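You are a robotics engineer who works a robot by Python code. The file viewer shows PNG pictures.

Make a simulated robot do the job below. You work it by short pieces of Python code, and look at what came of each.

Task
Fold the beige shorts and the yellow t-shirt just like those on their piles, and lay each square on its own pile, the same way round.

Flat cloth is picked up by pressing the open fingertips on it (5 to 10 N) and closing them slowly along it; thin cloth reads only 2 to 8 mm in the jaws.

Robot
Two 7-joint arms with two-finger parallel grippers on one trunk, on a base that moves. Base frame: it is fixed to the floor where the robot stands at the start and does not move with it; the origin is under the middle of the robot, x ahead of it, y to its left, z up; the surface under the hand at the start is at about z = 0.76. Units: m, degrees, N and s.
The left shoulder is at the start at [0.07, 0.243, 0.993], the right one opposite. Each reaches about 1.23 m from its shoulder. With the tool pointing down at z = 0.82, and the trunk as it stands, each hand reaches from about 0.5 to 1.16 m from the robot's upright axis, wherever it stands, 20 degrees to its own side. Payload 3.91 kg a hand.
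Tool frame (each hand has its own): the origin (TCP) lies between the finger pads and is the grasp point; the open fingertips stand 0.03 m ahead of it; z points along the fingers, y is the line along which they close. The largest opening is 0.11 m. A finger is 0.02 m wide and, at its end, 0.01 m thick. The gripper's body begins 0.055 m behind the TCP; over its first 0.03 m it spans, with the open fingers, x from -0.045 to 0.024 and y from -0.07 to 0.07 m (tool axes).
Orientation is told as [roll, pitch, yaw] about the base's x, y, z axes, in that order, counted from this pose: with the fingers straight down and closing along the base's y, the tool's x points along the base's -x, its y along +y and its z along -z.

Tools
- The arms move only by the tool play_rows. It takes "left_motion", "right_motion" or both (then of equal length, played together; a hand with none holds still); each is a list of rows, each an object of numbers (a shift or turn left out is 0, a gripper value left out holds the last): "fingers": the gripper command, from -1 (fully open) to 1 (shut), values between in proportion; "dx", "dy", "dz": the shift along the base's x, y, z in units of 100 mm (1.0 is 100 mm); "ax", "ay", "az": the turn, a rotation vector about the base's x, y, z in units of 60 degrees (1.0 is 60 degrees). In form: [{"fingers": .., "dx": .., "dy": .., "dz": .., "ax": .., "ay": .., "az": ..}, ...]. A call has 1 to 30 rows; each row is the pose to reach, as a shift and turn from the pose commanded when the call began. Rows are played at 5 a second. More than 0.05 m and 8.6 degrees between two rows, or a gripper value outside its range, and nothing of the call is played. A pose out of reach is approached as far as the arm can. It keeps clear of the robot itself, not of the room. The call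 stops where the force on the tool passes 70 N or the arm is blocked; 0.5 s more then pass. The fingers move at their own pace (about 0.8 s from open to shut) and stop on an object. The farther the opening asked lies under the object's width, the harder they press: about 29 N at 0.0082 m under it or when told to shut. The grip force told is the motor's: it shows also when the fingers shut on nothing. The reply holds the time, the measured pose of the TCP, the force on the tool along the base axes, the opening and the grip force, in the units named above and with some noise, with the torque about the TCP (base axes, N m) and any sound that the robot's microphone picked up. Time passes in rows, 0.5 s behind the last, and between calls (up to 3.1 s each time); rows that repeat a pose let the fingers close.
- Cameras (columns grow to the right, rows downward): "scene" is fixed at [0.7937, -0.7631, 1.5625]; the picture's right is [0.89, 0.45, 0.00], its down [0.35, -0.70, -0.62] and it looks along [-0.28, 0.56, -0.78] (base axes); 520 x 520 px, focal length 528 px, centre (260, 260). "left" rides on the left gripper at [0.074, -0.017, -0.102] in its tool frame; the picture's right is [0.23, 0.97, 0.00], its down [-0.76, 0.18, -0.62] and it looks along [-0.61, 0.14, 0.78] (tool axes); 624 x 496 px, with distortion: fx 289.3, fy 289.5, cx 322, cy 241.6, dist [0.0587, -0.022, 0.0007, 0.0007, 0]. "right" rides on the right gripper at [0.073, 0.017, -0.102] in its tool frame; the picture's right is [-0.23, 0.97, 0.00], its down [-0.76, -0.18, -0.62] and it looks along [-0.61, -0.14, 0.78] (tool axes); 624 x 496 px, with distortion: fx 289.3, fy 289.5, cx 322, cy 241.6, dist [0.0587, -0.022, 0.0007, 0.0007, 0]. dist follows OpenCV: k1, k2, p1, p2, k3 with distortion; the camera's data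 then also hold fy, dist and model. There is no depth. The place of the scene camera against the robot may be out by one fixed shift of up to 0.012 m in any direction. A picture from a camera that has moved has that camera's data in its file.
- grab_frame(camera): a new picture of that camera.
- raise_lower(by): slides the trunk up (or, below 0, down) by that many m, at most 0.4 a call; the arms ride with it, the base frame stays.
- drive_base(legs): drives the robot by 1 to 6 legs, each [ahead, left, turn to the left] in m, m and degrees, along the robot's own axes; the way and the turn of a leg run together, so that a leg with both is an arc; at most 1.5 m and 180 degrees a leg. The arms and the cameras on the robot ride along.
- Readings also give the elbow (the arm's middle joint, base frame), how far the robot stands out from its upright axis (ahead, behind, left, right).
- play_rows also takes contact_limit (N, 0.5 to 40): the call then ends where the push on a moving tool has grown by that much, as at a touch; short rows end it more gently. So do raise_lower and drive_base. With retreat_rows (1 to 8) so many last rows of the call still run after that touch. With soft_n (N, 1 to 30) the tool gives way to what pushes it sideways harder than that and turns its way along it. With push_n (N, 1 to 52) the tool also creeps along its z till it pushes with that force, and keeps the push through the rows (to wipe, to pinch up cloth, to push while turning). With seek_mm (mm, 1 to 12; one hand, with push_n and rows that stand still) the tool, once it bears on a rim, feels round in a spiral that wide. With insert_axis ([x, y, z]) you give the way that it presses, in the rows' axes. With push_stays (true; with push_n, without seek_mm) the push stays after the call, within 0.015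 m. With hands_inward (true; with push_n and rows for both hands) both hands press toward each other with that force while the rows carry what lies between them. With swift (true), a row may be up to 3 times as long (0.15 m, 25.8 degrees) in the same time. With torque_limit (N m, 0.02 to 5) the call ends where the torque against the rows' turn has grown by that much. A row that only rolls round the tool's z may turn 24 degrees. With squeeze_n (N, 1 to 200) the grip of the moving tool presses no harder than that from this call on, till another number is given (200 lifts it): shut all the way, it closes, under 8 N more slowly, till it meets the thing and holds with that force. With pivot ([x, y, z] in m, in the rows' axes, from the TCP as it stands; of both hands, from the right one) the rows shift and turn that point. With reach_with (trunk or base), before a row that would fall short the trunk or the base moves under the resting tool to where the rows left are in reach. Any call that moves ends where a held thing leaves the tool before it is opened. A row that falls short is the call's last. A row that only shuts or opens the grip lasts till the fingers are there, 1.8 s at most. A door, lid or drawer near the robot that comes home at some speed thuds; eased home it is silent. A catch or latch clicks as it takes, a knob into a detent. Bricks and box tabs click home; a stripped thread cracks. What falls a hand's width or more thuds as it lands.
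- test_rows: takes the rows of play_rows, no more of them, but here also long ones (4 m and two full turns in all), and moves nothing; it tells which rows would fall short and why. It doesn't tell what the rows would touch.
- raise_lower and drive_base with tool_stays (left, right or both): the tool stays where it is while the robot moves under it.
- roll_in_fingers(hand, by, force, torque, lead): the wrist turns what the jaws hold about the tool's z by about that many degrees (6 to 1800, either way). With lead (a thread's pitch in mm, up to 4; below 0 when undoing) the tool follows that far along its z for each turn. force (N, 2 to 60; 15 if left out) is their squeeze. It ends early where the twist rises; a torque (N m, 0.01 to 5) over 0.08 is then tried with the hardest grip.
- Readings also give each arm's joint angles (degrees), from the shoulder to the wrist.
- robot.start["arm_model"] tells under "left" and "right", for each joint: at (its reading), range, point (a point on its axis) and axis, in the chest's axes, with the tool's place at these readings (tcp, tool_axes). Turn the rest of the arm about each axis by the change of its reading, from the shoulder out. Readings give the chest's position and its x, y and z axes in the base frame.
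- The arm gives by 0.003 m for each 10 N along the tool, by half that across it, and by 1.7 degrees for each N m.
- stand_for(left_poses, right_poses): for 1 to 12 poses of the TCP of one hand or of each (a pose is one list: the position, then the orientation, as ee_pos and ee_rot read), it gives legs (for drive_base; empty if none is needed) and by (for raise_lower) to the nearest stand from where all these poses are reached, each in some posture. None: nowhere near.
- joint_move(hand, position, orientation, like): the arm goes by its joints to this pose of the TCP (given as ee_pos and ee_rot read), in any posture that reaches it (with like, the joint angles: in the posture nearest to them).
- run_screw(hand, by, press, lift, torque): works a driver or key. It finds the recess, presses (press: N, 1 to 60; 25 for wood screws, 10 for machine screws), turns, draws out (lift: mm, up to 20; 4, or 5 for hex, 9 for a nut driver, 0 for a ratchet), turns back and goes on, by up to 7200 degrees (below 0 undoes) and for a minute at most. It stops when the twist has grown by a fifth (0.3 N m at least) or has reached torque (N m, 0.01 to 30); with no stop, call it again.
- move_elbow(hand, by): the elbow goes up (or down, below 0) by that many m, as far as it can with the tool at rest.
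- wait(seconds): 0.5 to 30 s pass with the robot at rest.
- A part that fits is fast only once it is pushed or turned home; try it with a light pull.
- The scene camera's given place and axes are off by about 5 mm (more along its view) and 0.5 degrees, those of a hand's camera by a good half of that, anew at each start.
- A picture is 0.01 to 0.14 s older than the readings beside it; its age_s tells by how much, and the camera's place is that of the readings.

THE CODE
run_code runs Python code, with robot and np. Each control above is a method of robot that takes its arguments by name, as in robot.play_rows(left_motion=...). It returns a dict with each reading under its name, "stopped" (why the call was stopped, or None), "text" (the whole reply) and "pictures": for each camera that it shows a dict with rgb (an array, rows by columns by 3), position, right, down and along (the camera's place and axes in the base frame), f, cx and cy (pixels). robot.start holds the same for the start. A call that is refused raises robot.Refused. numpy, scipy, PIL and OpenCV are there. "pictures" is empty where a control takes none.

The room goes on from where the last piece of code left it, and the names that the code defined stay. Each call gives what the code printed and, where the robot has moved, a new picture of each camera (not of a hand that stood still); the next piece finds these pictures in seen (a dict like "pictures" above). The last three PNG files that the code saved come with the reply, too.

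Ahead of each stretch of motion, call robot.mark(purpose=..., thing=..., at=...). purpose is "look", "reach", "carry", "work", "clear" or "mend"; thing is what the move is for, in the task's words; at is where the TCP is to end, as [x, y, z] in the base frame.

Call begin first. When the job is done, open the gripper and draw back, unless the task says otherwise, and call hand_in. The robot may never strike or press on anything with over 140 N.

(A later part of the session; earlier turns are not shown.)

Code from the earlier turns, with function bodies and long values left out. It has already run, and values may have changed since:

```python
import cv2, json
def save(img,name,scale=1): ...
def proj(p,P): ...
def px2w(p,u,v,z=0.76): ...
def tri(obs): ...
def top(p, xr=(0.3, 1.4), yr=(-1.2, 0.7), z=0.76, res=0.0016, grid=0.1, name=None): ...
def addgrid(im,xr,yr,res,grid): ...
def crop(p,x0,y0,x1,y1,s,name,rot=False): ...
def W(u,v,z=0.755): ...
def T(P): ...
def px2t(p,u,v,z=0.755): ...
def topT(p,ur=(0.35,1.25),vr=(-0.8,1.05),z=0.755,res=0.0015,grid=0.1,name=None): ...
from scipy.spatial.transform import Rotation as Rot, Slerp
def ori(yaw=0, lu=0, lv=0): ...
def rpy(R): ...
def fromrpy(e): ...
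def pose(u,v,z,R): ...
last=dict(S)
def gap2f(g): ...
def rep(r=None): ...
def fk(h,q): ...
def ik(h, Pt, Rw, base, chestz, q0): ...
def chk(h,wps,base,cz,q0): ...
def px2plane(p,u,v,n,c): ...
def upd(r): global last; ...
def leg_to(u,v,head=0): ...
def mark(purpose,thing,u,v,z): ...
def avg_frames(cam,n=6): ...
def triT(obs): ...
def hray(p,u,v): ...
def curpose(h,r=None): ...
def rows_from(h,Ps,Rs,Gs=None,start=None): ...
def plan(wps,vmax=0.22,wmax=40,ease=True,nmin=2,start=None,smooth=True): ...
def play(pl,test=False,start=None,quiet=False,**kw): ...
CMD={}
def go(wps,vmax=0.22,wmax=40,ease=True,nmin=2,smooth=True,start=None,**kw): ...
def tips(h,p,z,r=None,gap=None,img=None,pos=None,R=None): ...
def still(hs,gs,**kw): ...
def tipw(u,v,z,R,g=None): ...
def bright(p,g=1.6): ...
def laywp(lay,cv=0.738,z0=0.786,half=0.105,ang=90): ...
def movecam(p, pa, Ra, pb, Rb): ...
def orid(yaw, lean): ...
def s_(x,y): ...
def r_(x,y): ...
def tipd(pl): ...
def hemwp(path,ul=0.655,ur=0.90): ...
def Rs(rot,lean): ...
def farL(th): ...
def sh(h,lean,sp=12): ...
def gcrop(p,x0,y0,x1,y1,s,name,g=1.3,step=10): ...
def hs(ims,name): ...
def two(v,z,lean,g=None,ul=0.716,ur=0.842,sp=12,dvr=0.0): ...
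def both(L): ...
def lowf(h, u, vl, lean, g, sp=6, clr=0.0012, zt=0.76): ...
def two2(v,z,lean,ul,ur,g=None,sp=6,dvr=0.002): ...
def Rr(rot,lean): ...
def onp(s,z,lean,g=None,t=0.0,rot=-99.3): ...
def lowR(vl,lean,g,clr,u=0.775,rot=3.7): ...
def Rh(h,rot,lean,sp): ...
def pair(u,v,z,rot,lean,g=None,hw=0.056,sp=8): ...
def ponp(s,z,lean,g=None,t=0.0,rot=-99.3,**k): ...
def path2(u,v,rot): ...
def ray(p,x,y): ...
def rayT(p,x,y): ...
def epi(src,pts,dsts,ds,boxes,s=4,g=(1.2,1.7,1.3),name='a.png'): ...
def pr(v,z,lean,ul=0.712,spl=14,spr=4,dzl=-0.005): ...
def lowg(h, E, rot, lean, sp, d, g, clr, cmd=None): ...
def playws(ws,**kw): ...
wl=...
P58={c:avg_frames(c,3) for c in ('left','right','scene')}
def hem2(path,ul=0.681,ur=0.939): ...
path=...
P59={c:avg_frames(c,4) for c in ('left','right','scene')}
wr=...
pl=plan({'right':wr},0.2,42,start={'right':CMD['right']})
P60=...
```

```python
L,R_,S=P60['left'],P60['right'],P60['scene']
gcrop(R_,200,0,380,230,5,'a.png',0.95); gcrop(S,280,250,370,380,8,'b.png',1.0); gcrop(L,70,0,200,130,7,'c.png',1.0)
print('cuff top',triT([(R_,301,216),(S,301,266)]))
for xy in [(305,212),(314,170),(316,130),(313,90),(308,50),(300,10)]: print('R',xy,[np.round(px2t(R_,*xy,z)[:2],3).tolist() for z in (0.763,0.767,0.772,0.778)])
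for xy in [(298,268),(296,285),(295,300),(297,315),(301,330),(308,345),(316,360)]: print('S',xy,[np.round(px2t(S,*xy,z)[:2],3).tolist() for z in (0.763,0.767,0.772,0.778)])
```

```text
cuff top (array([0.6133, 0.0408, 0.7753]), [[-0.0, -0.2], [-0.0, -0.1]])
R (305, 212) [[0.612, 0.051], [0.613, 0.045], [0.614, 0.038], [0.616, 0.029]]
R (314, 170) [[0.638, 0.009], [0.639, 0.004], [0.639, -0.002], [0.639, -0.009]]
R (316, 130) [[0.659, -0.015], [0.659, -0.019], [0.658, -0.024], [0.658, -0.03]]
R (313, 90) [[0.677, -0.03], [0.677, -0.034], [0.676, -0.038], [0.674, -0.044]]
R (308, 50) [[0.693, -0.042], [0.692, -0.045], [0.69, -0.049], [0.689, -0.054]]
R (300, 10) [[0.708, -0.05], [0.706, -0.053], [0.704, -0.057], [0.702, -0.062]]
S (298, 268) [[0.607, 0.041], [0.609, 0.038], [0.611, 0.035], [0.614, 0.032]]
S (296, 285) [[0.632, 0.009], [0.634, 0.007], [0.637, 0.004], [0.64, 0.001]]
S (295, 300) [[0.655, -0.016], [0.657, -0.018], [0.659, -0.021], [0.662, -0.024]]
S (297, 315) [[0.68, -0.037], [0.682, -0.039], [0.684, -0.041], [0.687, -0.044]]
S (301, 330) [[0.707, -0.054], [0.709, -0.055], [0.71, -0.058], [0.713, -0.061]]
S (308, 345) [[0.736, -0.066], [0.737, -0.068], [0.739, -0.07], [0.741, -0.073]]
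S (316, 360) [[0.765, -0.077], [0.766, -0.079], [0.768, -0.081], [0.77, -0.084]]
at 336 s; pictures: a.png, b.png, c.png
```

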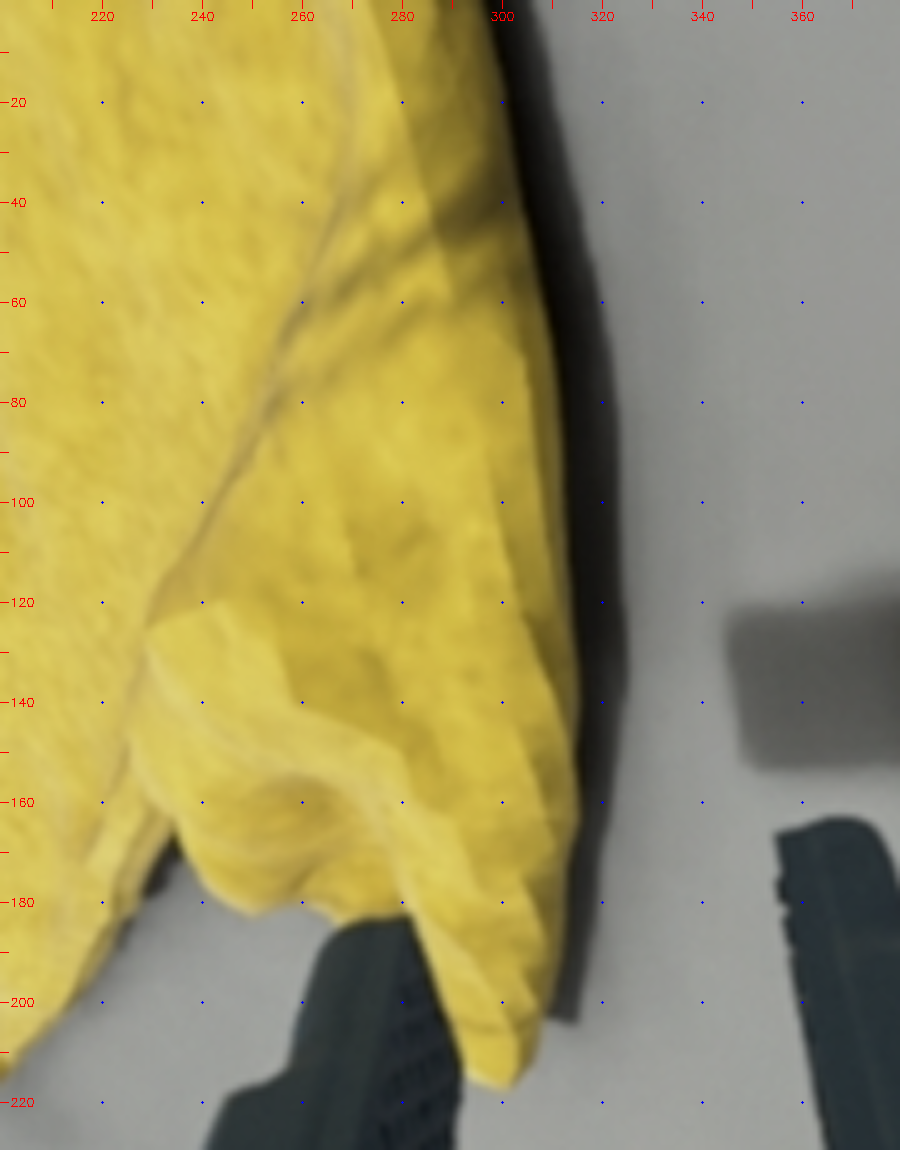

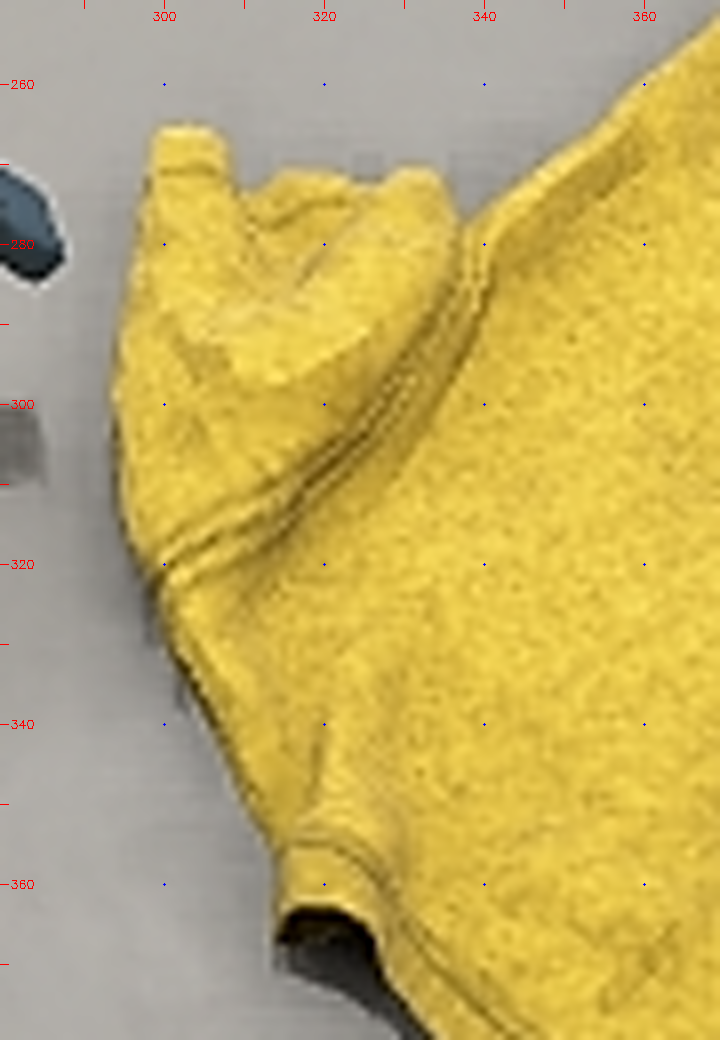

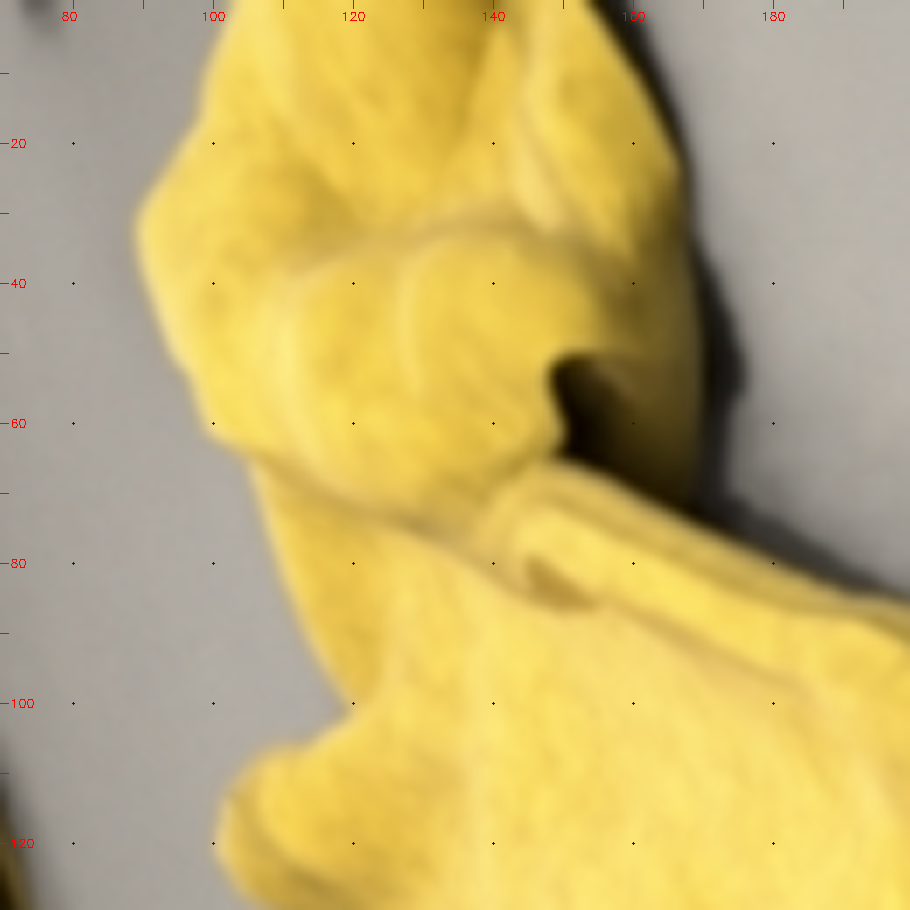

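```python
E=(0.640,0.002); rot=-38; ln=35
mark('reach','near sleeve of the yellow t-shirt',0.637,-0.002,0.792)
r=go({'right':[lowg('right',E,rot+3,ln+1,0,-0.02,0.034,0.008),lowg('right',E,rot,ln,0,-0.002,0.032,0.0006)]},vmax=0.06,wmax=25,start={'right':CMD['right']},quiet=True)
seq=[(0.001,0.032,0.025),(0.004,0.029,0.018),(0.007,0.023,0.014),(0.009,0.017,0.0),(0.011,0.012,0.0),(0.012,0.006,0.0),(0.012,0.004,0.0),(0.012,0.004,0.0),(0.012,0.004,0.0)]
r=playws({'right':[lowg('right',E,rot,ln,0,d,g,0.0008,c) for d,g,c in seq]},squeeze_n=15); rep()
P61={c:avg_frames(c,3) for c in ('right','scene')}
hs([cv2.resize(bright(P61['right'],1.1)['rgb'][50:290,190:430],None,fx=3.5,fy=3.5,interpolation=cv2.INTER_CUBIC),cv2.resize(P61['scene']['rgb'][240:380,250:390],None,fx=6,fy=6,interpolation=cv2.INTER_CUBIC)],'a.png')
def RZ(a): return Rot.from_euler('z',a,degrees=True)
wl=[];wr=[]
for th in (20,45,70,95,120,145,165,180):
    a=np.radians(th); s=th/180
    wl.append(tipw(0.7295-0.0485*np.cos(a),0.29+0.004*min(1,th/45),0.778+0.009*s+0.035*np.sin(a),ori(th,0,-46-3*min(1,th/45))))
    wr.append(tipw(0.7295-0.090*np.cos(a),-0.008,0.768+0.024*s+0.077*np.sin(a),RZ(-17+31*s)*ori(180-th,0,36+9*min(1,th/70))))
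foldN={'left':wl,'right':wr}
play(plan(foldN,0.12,41,start=dict(CMD)),test=True,start=dict(CMD))
```

```text
8 rows: every row is in reach
t 340.8 stopped None
left T [0.6802 0.3103 0.7989] rpyT [-45.7   0.2  -0.1] F [1.3 1.2 0.1] gap 0.0021 grip 15.2 q [67.1, 54.7, -105.5, 118.8, -90.9, 26.6, -129.4] elb [0.5  0.87 1.14]
right T [ 6.369e-01 -6.000e-04  7.925e-01] rpyT [-35.3  -0.3 141.8] F [-0.  -0.2  0.7] gap 0.0024 grip 15.0 q [59.6, 66.4, -102.7, 130.7, 32.2, -37.2, -56.6] elb [ 0.4  -0.52  1.15]
base T [0.118 0.21 ] head -0.6 chest z 1.2826 out [0.63, 0.27, 0.75, 0.81]
24 rows: every row is in reach
at 341 s; pictures: scene, right, a.png
```

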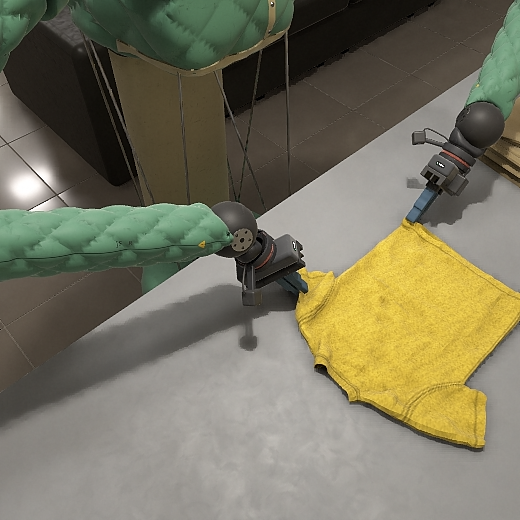

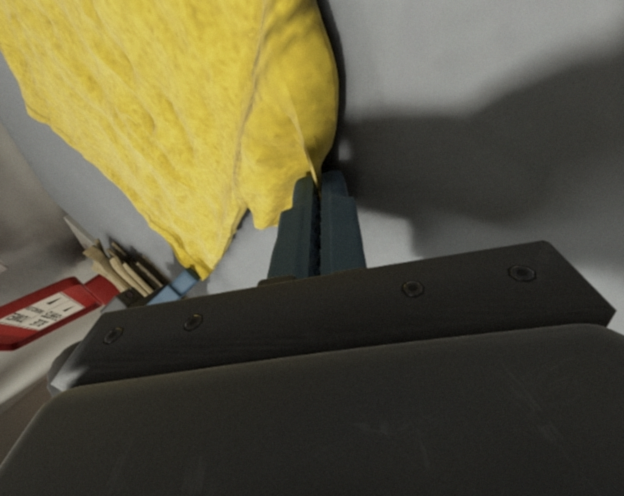

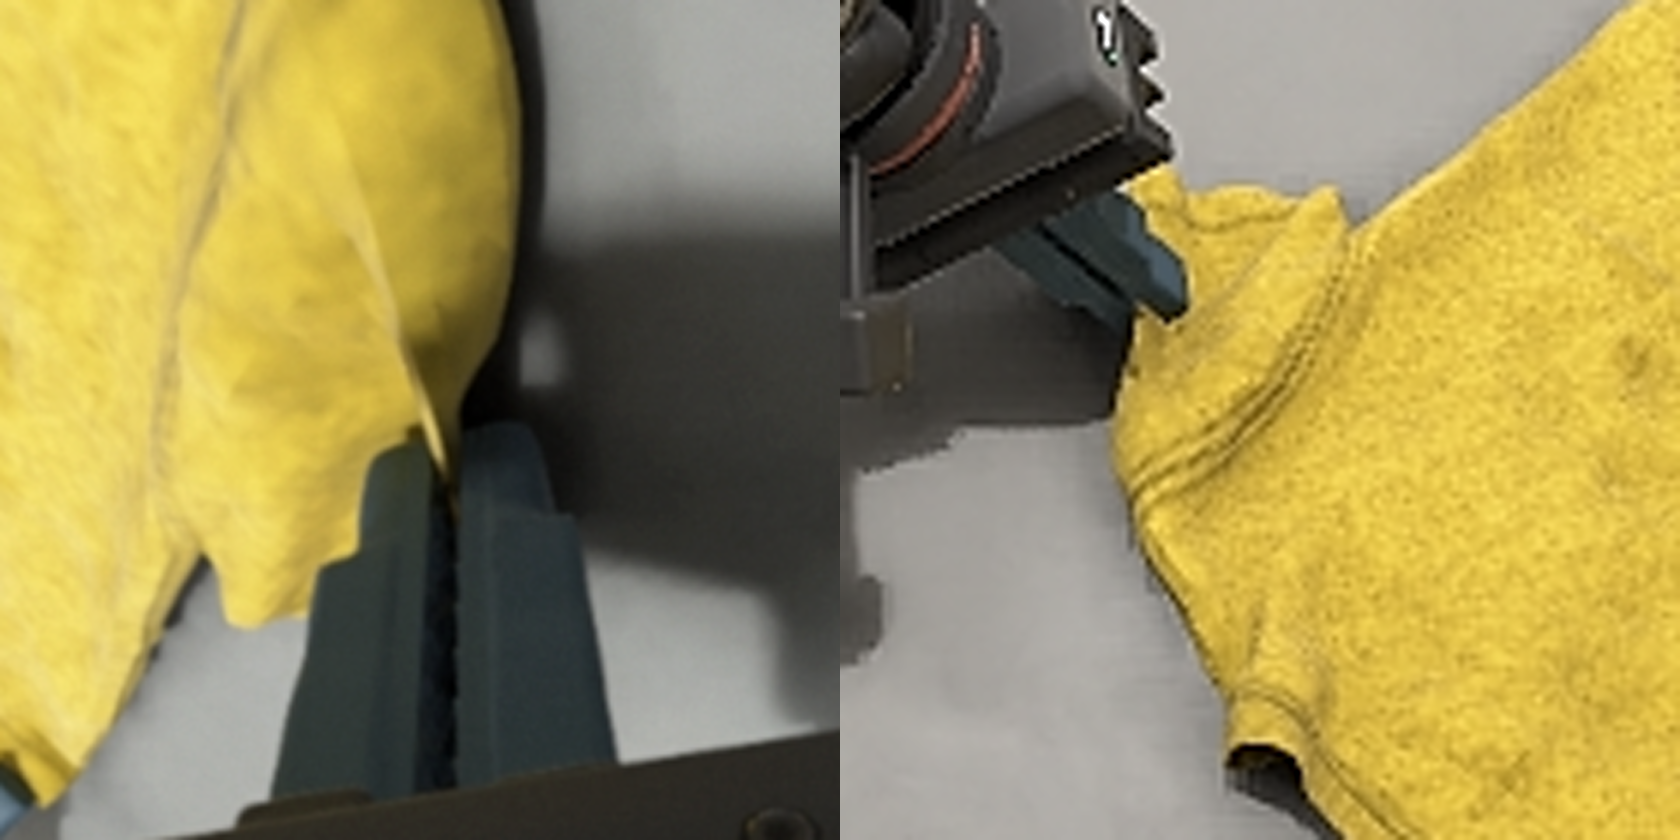

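```python
mark('work','fold the near side of the yellow t-shirt',0.824,-0.03,0.813)
r=go(foldN,vmax=0.12,wmax=41,start=dict(CMD))
P62={c:avg_frames(c,4) for c in ('left','right','scene')}
hs([bright(P62['left'],1.1)['rgb'],bright(P62['right'],1.2)['rgb']],'a.png'); topT(bright(P62['scene'],1.1),(0.6,1.08),(-0.16,0.38),0.775,0.0006,0.05,'c.png');
```

```text
24 rows: every row is in reach
t 346.1 stopped None
left T [0.7765 0.3152 0.8066] rpyT [ 49.2   0.2 180. ] F [1.3 0.7 0.2] gap 0.0021 grip 15.1 q [81.9, 48.2, -119.8, 108.2, -51.8, 20.2, 18.8] elb [0.57 0.83 1.21]
right T [ 0.8231 -0.0285  0.8133] rpyT [44.7  0.  13.9] F [-0.1  0.6  0.2] gap 0.0024 grip 15.9 q [83.2, 52.8, -117.1, 97.3, 135.9, -44.6, -2.6] elb [ 0.54 -0.45  1.22]
base T [0.118 0.21 ] head -0.6 chest z 1.281 out [0.8, 0.27, 0.72, 0.75]
at 346 s; pictures: scene, right, left, a.png, c.png
```

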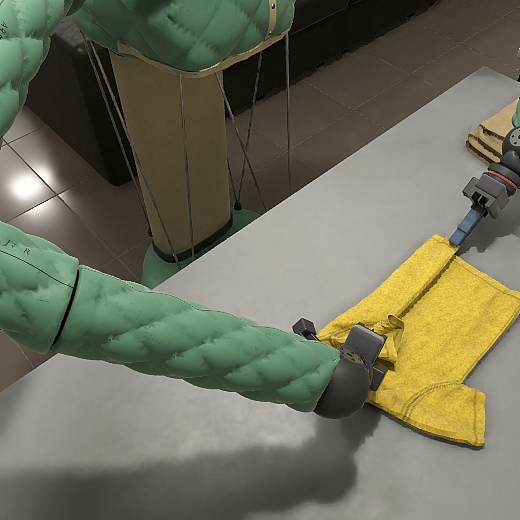

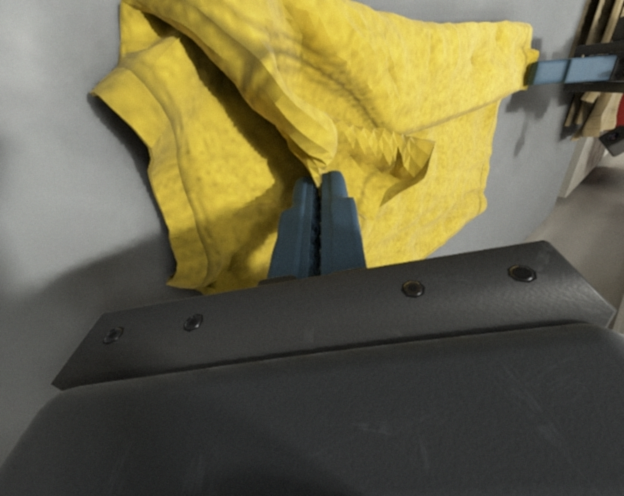

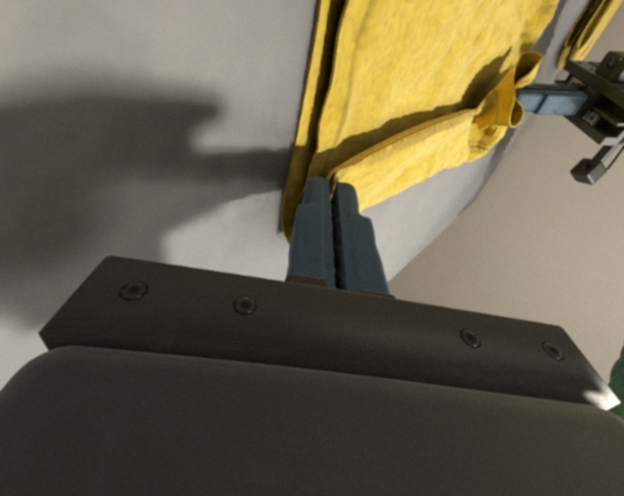

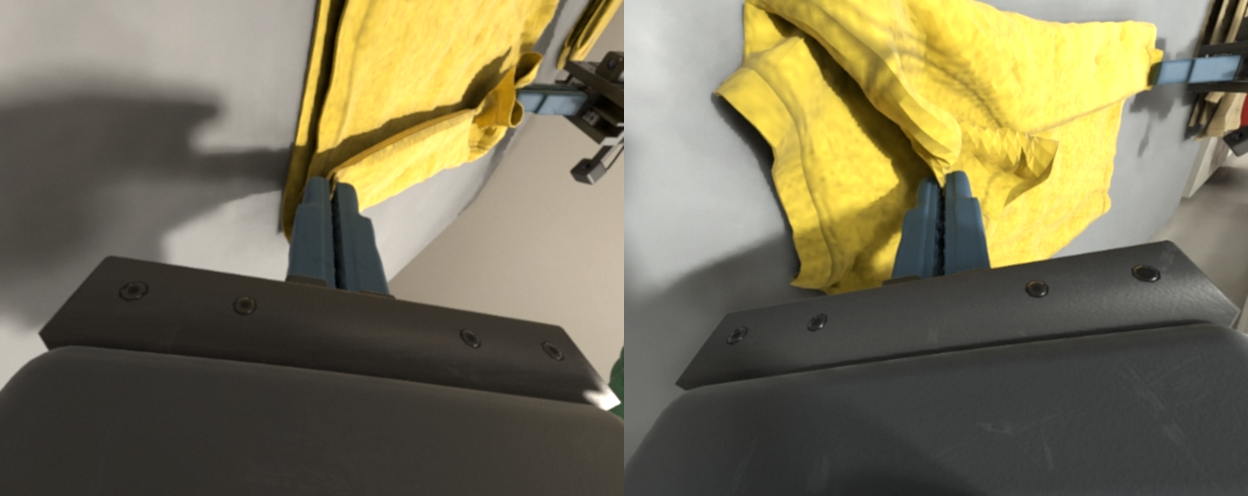

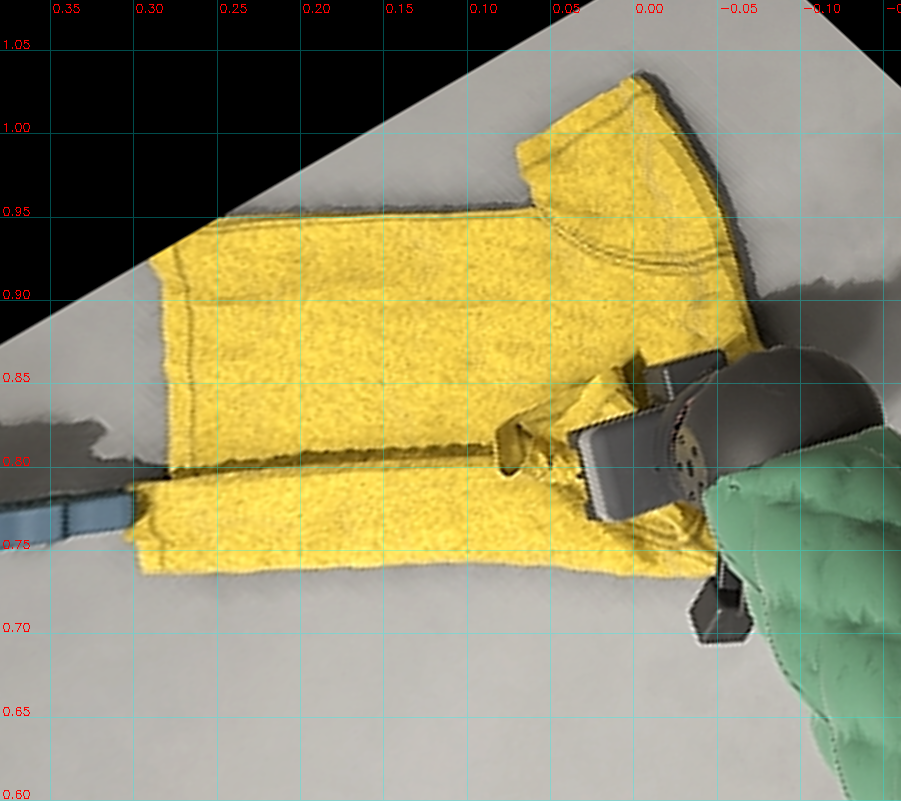

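```python
mark('work','fold the near side of the yellow t-shirt',0.824,-0.03,0.808)
r=go({'left':[tipw(0.779,0.286,0.783,ori(180,0,-49))],'right':[tipw(0.821,-0.008,0.787,RZ(14)*ori(0,0,45))]},vmax=0.03,start=dict(CMD),quiet=True)
mark('clear','yellow t-shirt',0.83,-0.06,0.85)
r=still(['left','right'],[0.016])
wl=[tipw(0.779,0.31,0.802,ori(180,0,-49)),tipw(0.81,0.335,0.825,ori(180,0,-47),0.022),tipw(0.885,0.335,0.815,ori(180,0,-44),0.028),tipw(0.932,0.325,0.795,ori(180,0,-42),0.028)]
wr=[tipw(0.826,-0.029,0.809,RZ(14)*ori(0,0,45)),tipw(0.85,-0.055,0.845,RZ(15)*ori(0,0,42),0.024),tipw(0.94,-0.075,0.835,RZ(18)*ori(0,0,38),0.032),tipw(0.998,-0.07,0.80,RZ(20)*ori(0,0,36),0.032)]
mark('reach','far hem corner and far sleeve of the yellow t-shirt',1.004,-0.087,0.824)
r=go({'left':wl,'right':wr},vmax=0.14,wmax=40,start=dict(CMD))
P63={c:avg_frames(c,5) for c in ('left','right','scene')}
hs([bright(P63['left'],1.1)['rgb'],bright(P63['right'],1.2)['rgb']],'a.png'); topT(bright(P63['scene'],1.1),(0.6,1.08),(-0.16,0.38),0.775,0.0006,0.05,'c.png');
```

```text
2 rows: every row is in reach
11 rows: every row is in reach
t 351.9 stopped None
left T [0.9316 0.3452 0.8166] rpyT [  42.5    0.2 -179.8] F [1.  1.  0.2] gap 0.0283 grip 0.0 q [83.4, 41.4, -115.5, 88.9, -46.7, 34.4, 15.4] elb [0.62 0.78 1.22]
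right T [ 1.0029 -0.0868  0.8251] rpyT [35.6 -0.1 20.1] F [-0.   0.1  0.9] gap 0.0325 grip 0.0 q [84.1, 40.0, -114.9, 68.0, 137.1, -62.9, -12.6] elb [ 0.62 -0.36  1.22]
base T [0.118 0.21 ] head -0.6 chest z 1.2824 out [0.98, 0.27, 0.67, 0.66]
at 352 s; pictures: scene, right, left, a.png, c.png
```

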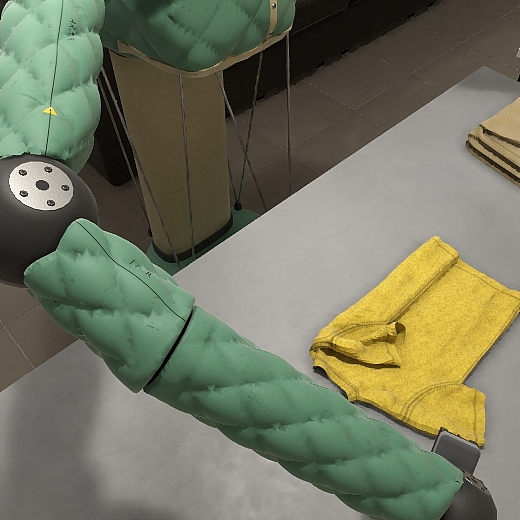

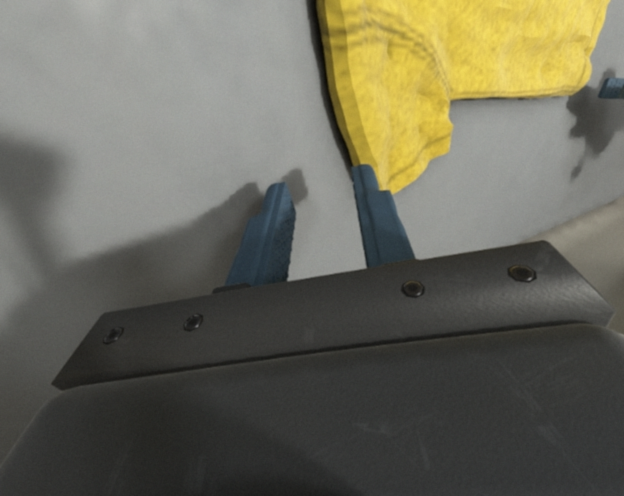

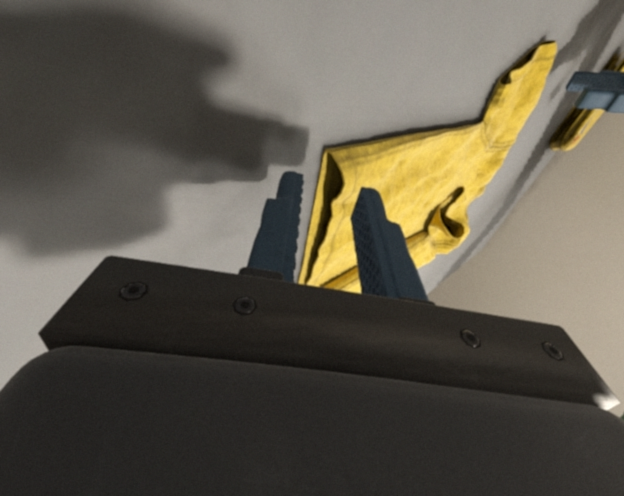

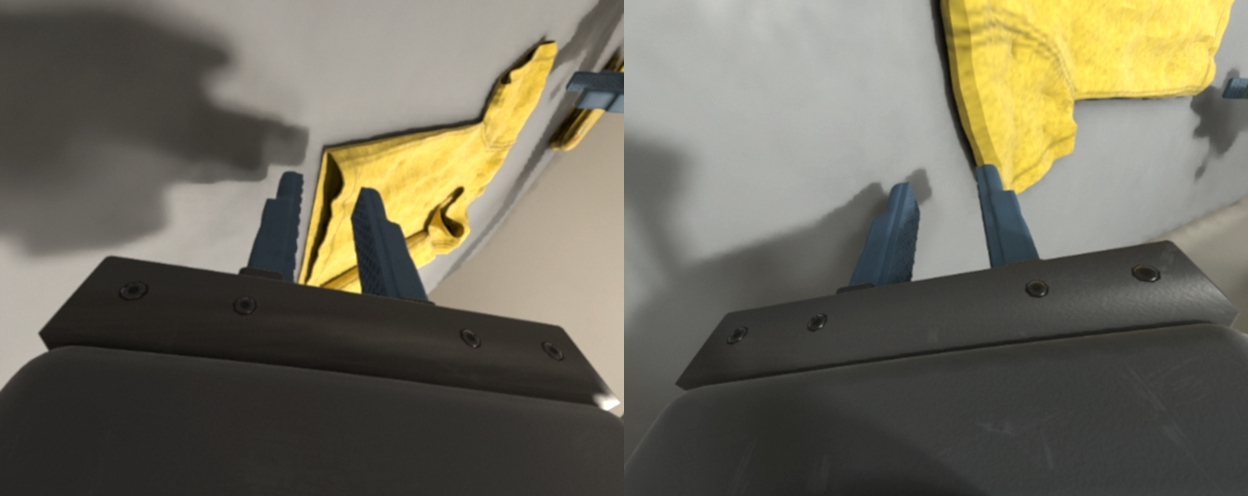

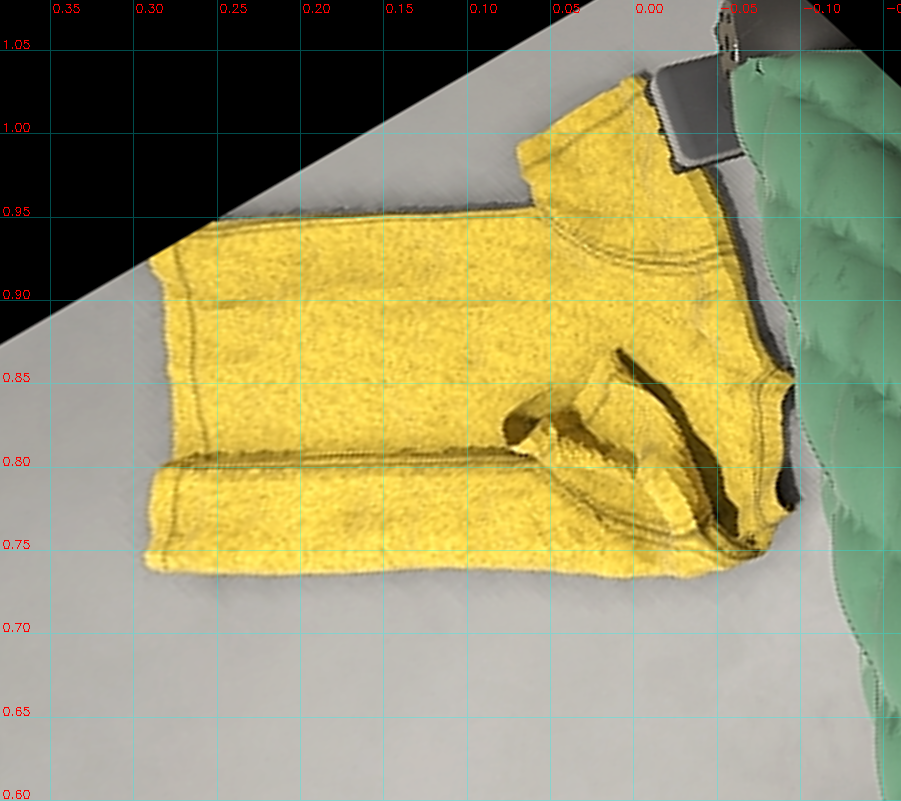

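```python
L,R_,S=P63['left'],P63['right'],P63['scene']
gcrop(L,285,110,485,295,5,'a.png',1.1); gcrop(S,295,300,425,410,8,'b.png',1.0)
print('far hem corner',triT([(L,327,150),(R_,585,92)]))
for xy in [(325,149),(320,175),(312,215),(305,255),(342,175),(330,205)]: print('L',xy,[np.round(px2t(L,*xy,z)[:2],3).tolist() for z in (0.763,0.767,0.772,0.778,0.785)])
for xy in [(318,10),(322,50),(329,90),(340,130),(352,160)]: print('R',xy,[np.round(px2t(R_,*xy,z)[:2],3).tolist() for z in (0.763,0.767,0.772)])
print('curl top',triT([(L,461,190),(S,396,326)]))
for xy in [(436,236),(400,270),(360,305),(330,330)]: print('near edge',np.round(px2t(S,*xy,0.773),3))
```

```text
far hem corner (array([0.9397, 0.3037, 0.7735]), [[-0.2, 9.6], [-4.5, 4.7]])
L (325, 149) [[0.941, 0.296], [0.943, 0.3], [0.946, 0.306], [0.949, 0.312], [0.953, 0.32]]
L (320, 175) [[0.923, 0.295], [0.926, 0.299], [0.929, 0.305], [0.933, 0.311], [0.938, 0.319]]
L (312, 215) [[0.89, 0.293], [0.894, 0.297], [0.899, 0.303], [0.905, 0.31], [0.912, 0.318]]
L (305, 255) [[0.849, 0.289], [0.854, 0.294], [0.861, 0.299], [0.869, 0.306], [0.878, 0.315]]
L (342, 175) [[0.919, 0.272], [0.922, 0.277], [0.926, 0.283], [0.93, 0.291], [0.935, 0.301]]
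L (330, 205) [[0.895, 0.275], [0.899, 0.28], [0.903, 0.287], [0.909, 0.295], [0.915, 0.304]]
R (318, 10) [[0.914, -0.053], [0.915, -0.055], [0.916, -0.058]]
R (322, 50) [[0.93, -0.049], [0.93, -0.052], [0.931, -0.055]]
R (329, 90) [[0.948, -0.043], [0.948, -0.045], [0.948, -0.049]]
R (340, 130) [[0.97, -0.032], [0.969, -0.035], [0.969, -0.039]]
R (352, 160) [[0.989, -0.019], [0.988, -0.023], [0.987, -0.027]]
curl top (array([0.8466, 0.0475, 0.7883]), [[-4.8, 19.7], [7.8, 13.5]])
near edge [0.742 0.293 0.773]
near edge [0.746 0.172 0.773]
near edge [0.746 0.056 0.773]
near edge [ 0.745 -0.022  0.773]
at 352 s; pictures: a.png, b.png
```

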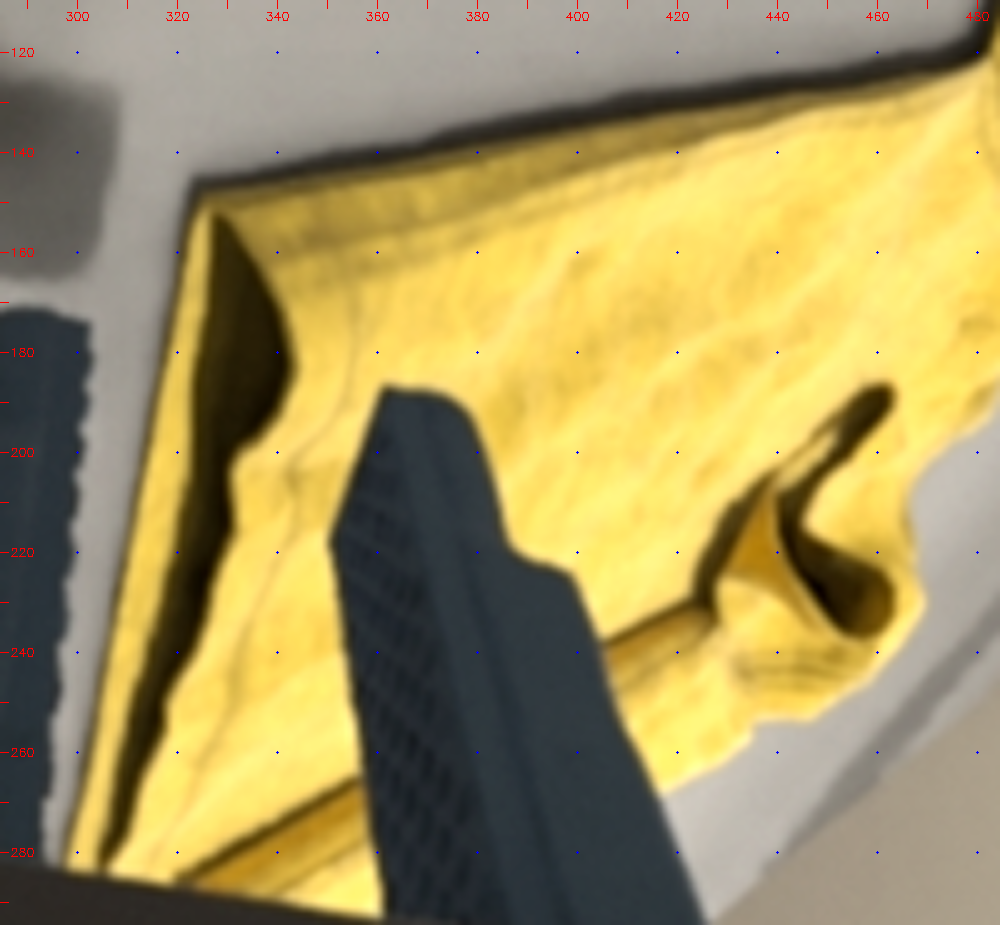

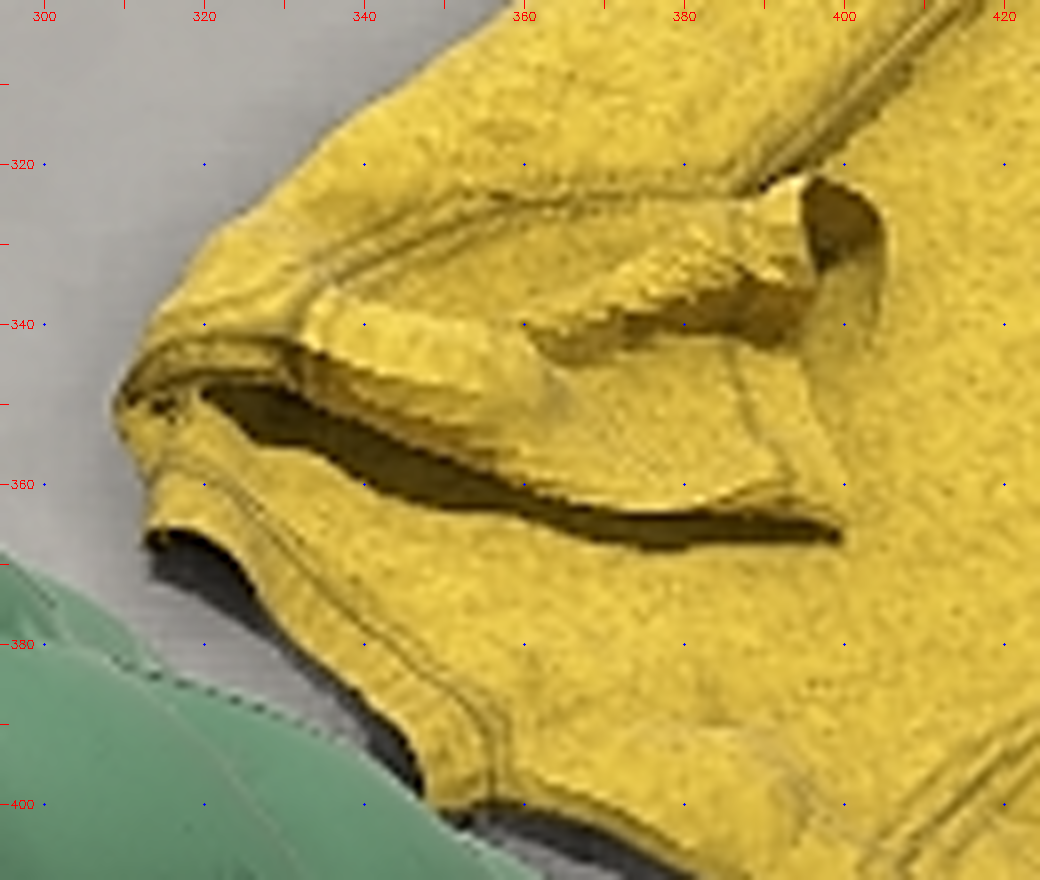

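```python
def lowy(E,rot,yaw,lean,d,g,clr,cmd=None):
    th=np.radians(abs(lean)); f=np.sign(lean)*np.array([-np.sin(np.radians(rot)),np.cos(np.radians(rot))])
    zi=0.760+clr+0.01*np.sin(th); p=np.array(E)+f*(d+np.cos(th)*g/2)
    return tipw(p[0],p[1],zi+np.sin(th)*g/2,RZ(rot)*ori(yaw,0,lean),g if cmd is None else cmd)
EL=(0.928,0.297); ER=(0.984,-0.027)
mark('reach','far hem corner and far sleeve of the yellow t-shirt',0.985,-0.03,0.792)
r=go({'left':[lowy(EL,0,180,-34,-0.018,0.03,0.006),lowy(EL,0,180,-31,-0.002,0.03,0.0004)],'right':[lowy(ER,22,0,35,-0.018,0.032,0.006),lowy(ER,22,0,34,-0.002,0.032,0.0005)]},vmax=0.06,wmax=25,start=dict(CMD),quiet=True)
seq=[(0.001,0.031,0.025),(0.004,0.029,0.018),(0.007,0.023,0.014),(0.009,0.017,0.0),(0.011,0.012,0.0),(0.012,0.006,0.0),(0.012,0.004,0.0),(0.012,0.004,0.0),(0.012,0.004,0.0)]
r=playws({'left':[lowy(EL,0,180,-31,d+0.002,g,0.0005,c) for d,g,c in seq],'right':[lowy(ER,22,0,34,d,g,0.0008,c) for d,g,c in seq]},squeeze_n=15); rep()
P64={c:avg_frames(c,3) for c in ('left','right','scene')}
hs([cv2.resize(bright(P64['left'],1.1)['rgb'][90:290,250:450],None,fx=4,fy=4,interpolation=cv2.INTER_CUBIC),cv2.resize(bright(P64['right'],1.1)['rgb'][90:290,230:430],None,fx=4,fy=4,interpolation=cv2.INTER_CUBIC)],'a.png')
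def tippos(h): 
    c,Rc=curpose(h); return np.round(c+T(Rc.apply([0,0,0.03])),4)
print(tippos('left'),tippos('right'))
wl=[];wr=[]
for th in (20,45,70,95,120,145,165,180):
    a=np.radians(th); s=th/180
    wl.append(tipw(0.890+0.038*np.cos(a),0.282+0.003*min(1,th/45),0.768+0.017*s+0.031*np.sin(a),ori(180-th,0,-33-15*min(1,th/70))))
    wr.append(tipw(0.897+0.082*np.cos(a),-0.014,0.768+0.030*s+0.071*np.sin(a),RZ(21-42*s)*ori(th,0,35+10*min(1,th/70))))
foldF={'left':wl,'right':wr}
play(plan(foldF,0.12,41,start=dict(CMD)),test=True,start=dict(CMD))
```

```text
8 rows: every row is in reach
t 356.3 stopped None
left T [0.9284 0.2968 0.7921] rpyT [  31.2   -0.3 -179.8] F [1.1 0.6 0.5] gap 0.0018 grip 15.8 q [90.8, 31.6, -127.9, 88.9, -54.2, 29.8, 30.4] elb [0.67 0.71 1.27]
right T [ 0.9835 -0.0302  0.7928] rpyT [33.6 -0.1 21.7] F [-0.1  0.2  0.7] gap 0.0024 grip 15.2 q [83.8, 37.1, -117.4, 71.6, 134.9, -57.4, -9.5] elb [ 0.63 -0.34  1.22]
base T [0.118 0.21 ] head -0.6 chest z 1.282 out [0.97, 0.27, 0.6, 0.64]
[0.9283 0.2813 0.7664] [ 0.9774 -0.0147  0.7678]
24 rows: every row is in reach
at 356 s; pictures: scene, right, left, a.png
```

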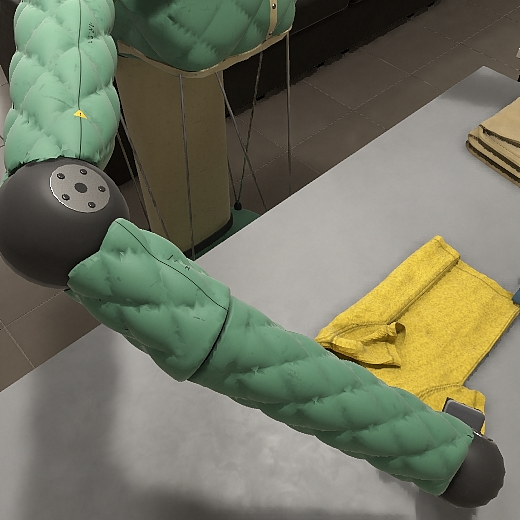

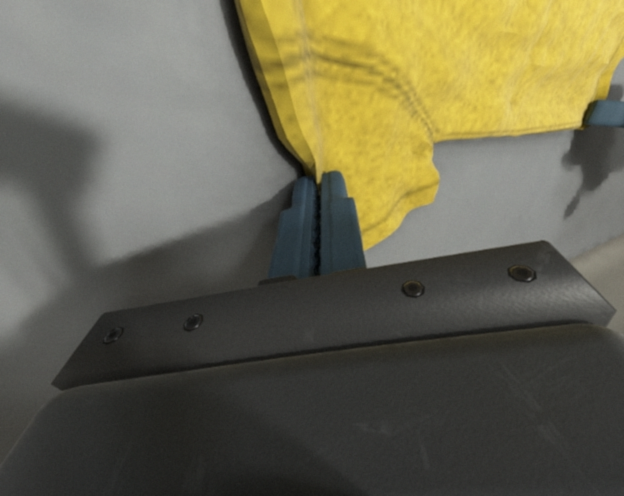

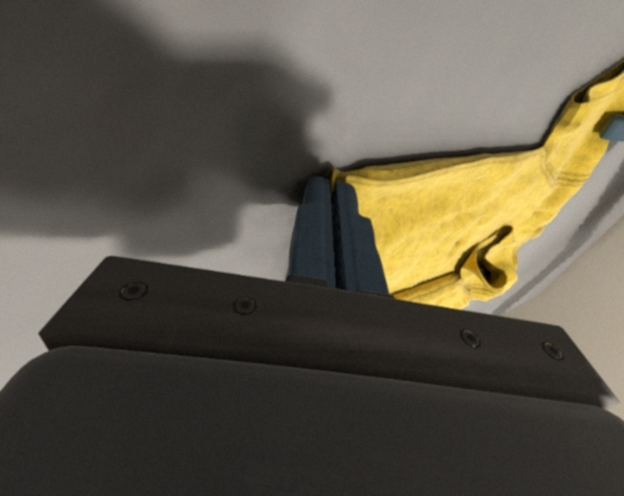

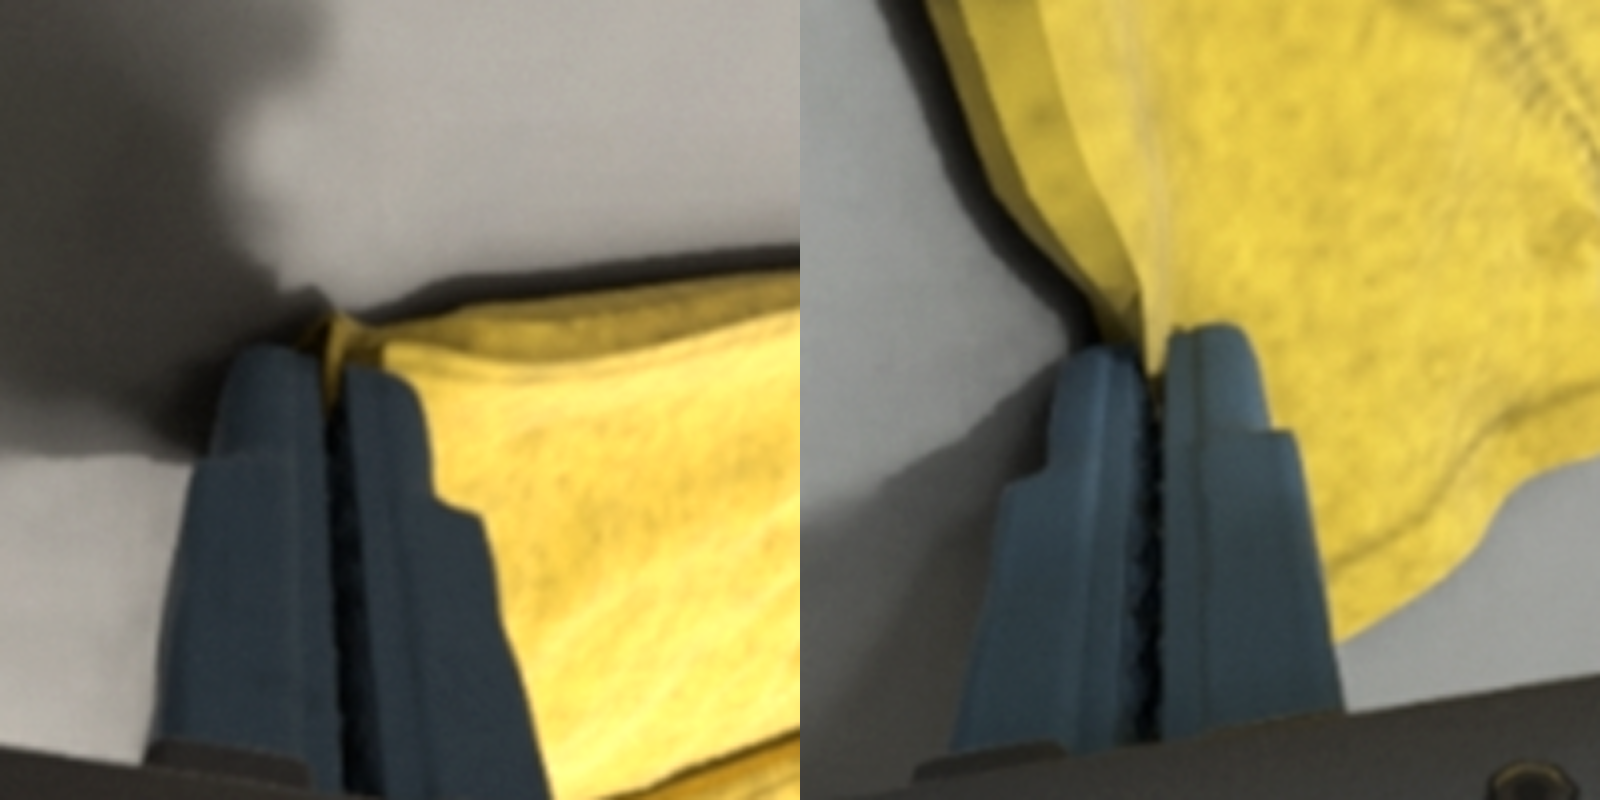

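```python
mark('work','fold the far side of the yellow t-shirt',0.807,-0.034,0.819)
r=go(foldF,vmax=0.12,wmax=41,start=dict(CMD))
P65={c:avg_frames(c,4) for c in ('left','right','scene')}
hs([bright(P65['left'],1.1)['rgb'],bright(P65['right'],1.2)['rgb']],'a.png'); topT(bright(P65['scene'],1.1),(0.66,1.0),(-0.16,0.38),0.775,0.0005,0.05,'c.png');
```

```text
24 rows: every row is in reach
t 362.1 stopped None
left T [0.8521 0.3068 0.8047] rpyT [-47.9   0.   -0.1] F [1.4 1.1 0.1] gap 0.0018 grip 16.1 q [59.4, 46.6, -86.2, 98.2, -72.6, 40.6, -149.7] elb [0.54 0.82 1.08]
right T [ 0.8063 -0.0334  0.8193] rpyT [-45.2  -0.2 158.9] F [0.4 0.  0.7] gap 0.0024 grip 15.0 q [67.1, 62.4, -98.8, 109.9, 96.3, -25.4, -127.2] elb [ 0.44 -0.5   1.17]
base T [0.118 0.21 ] head -0.6 chest z 1.2823 out [0.8, 0.27, 0.7, 0.79]
at 362 s; pictures: scene, right, left, a.png, c.png
```

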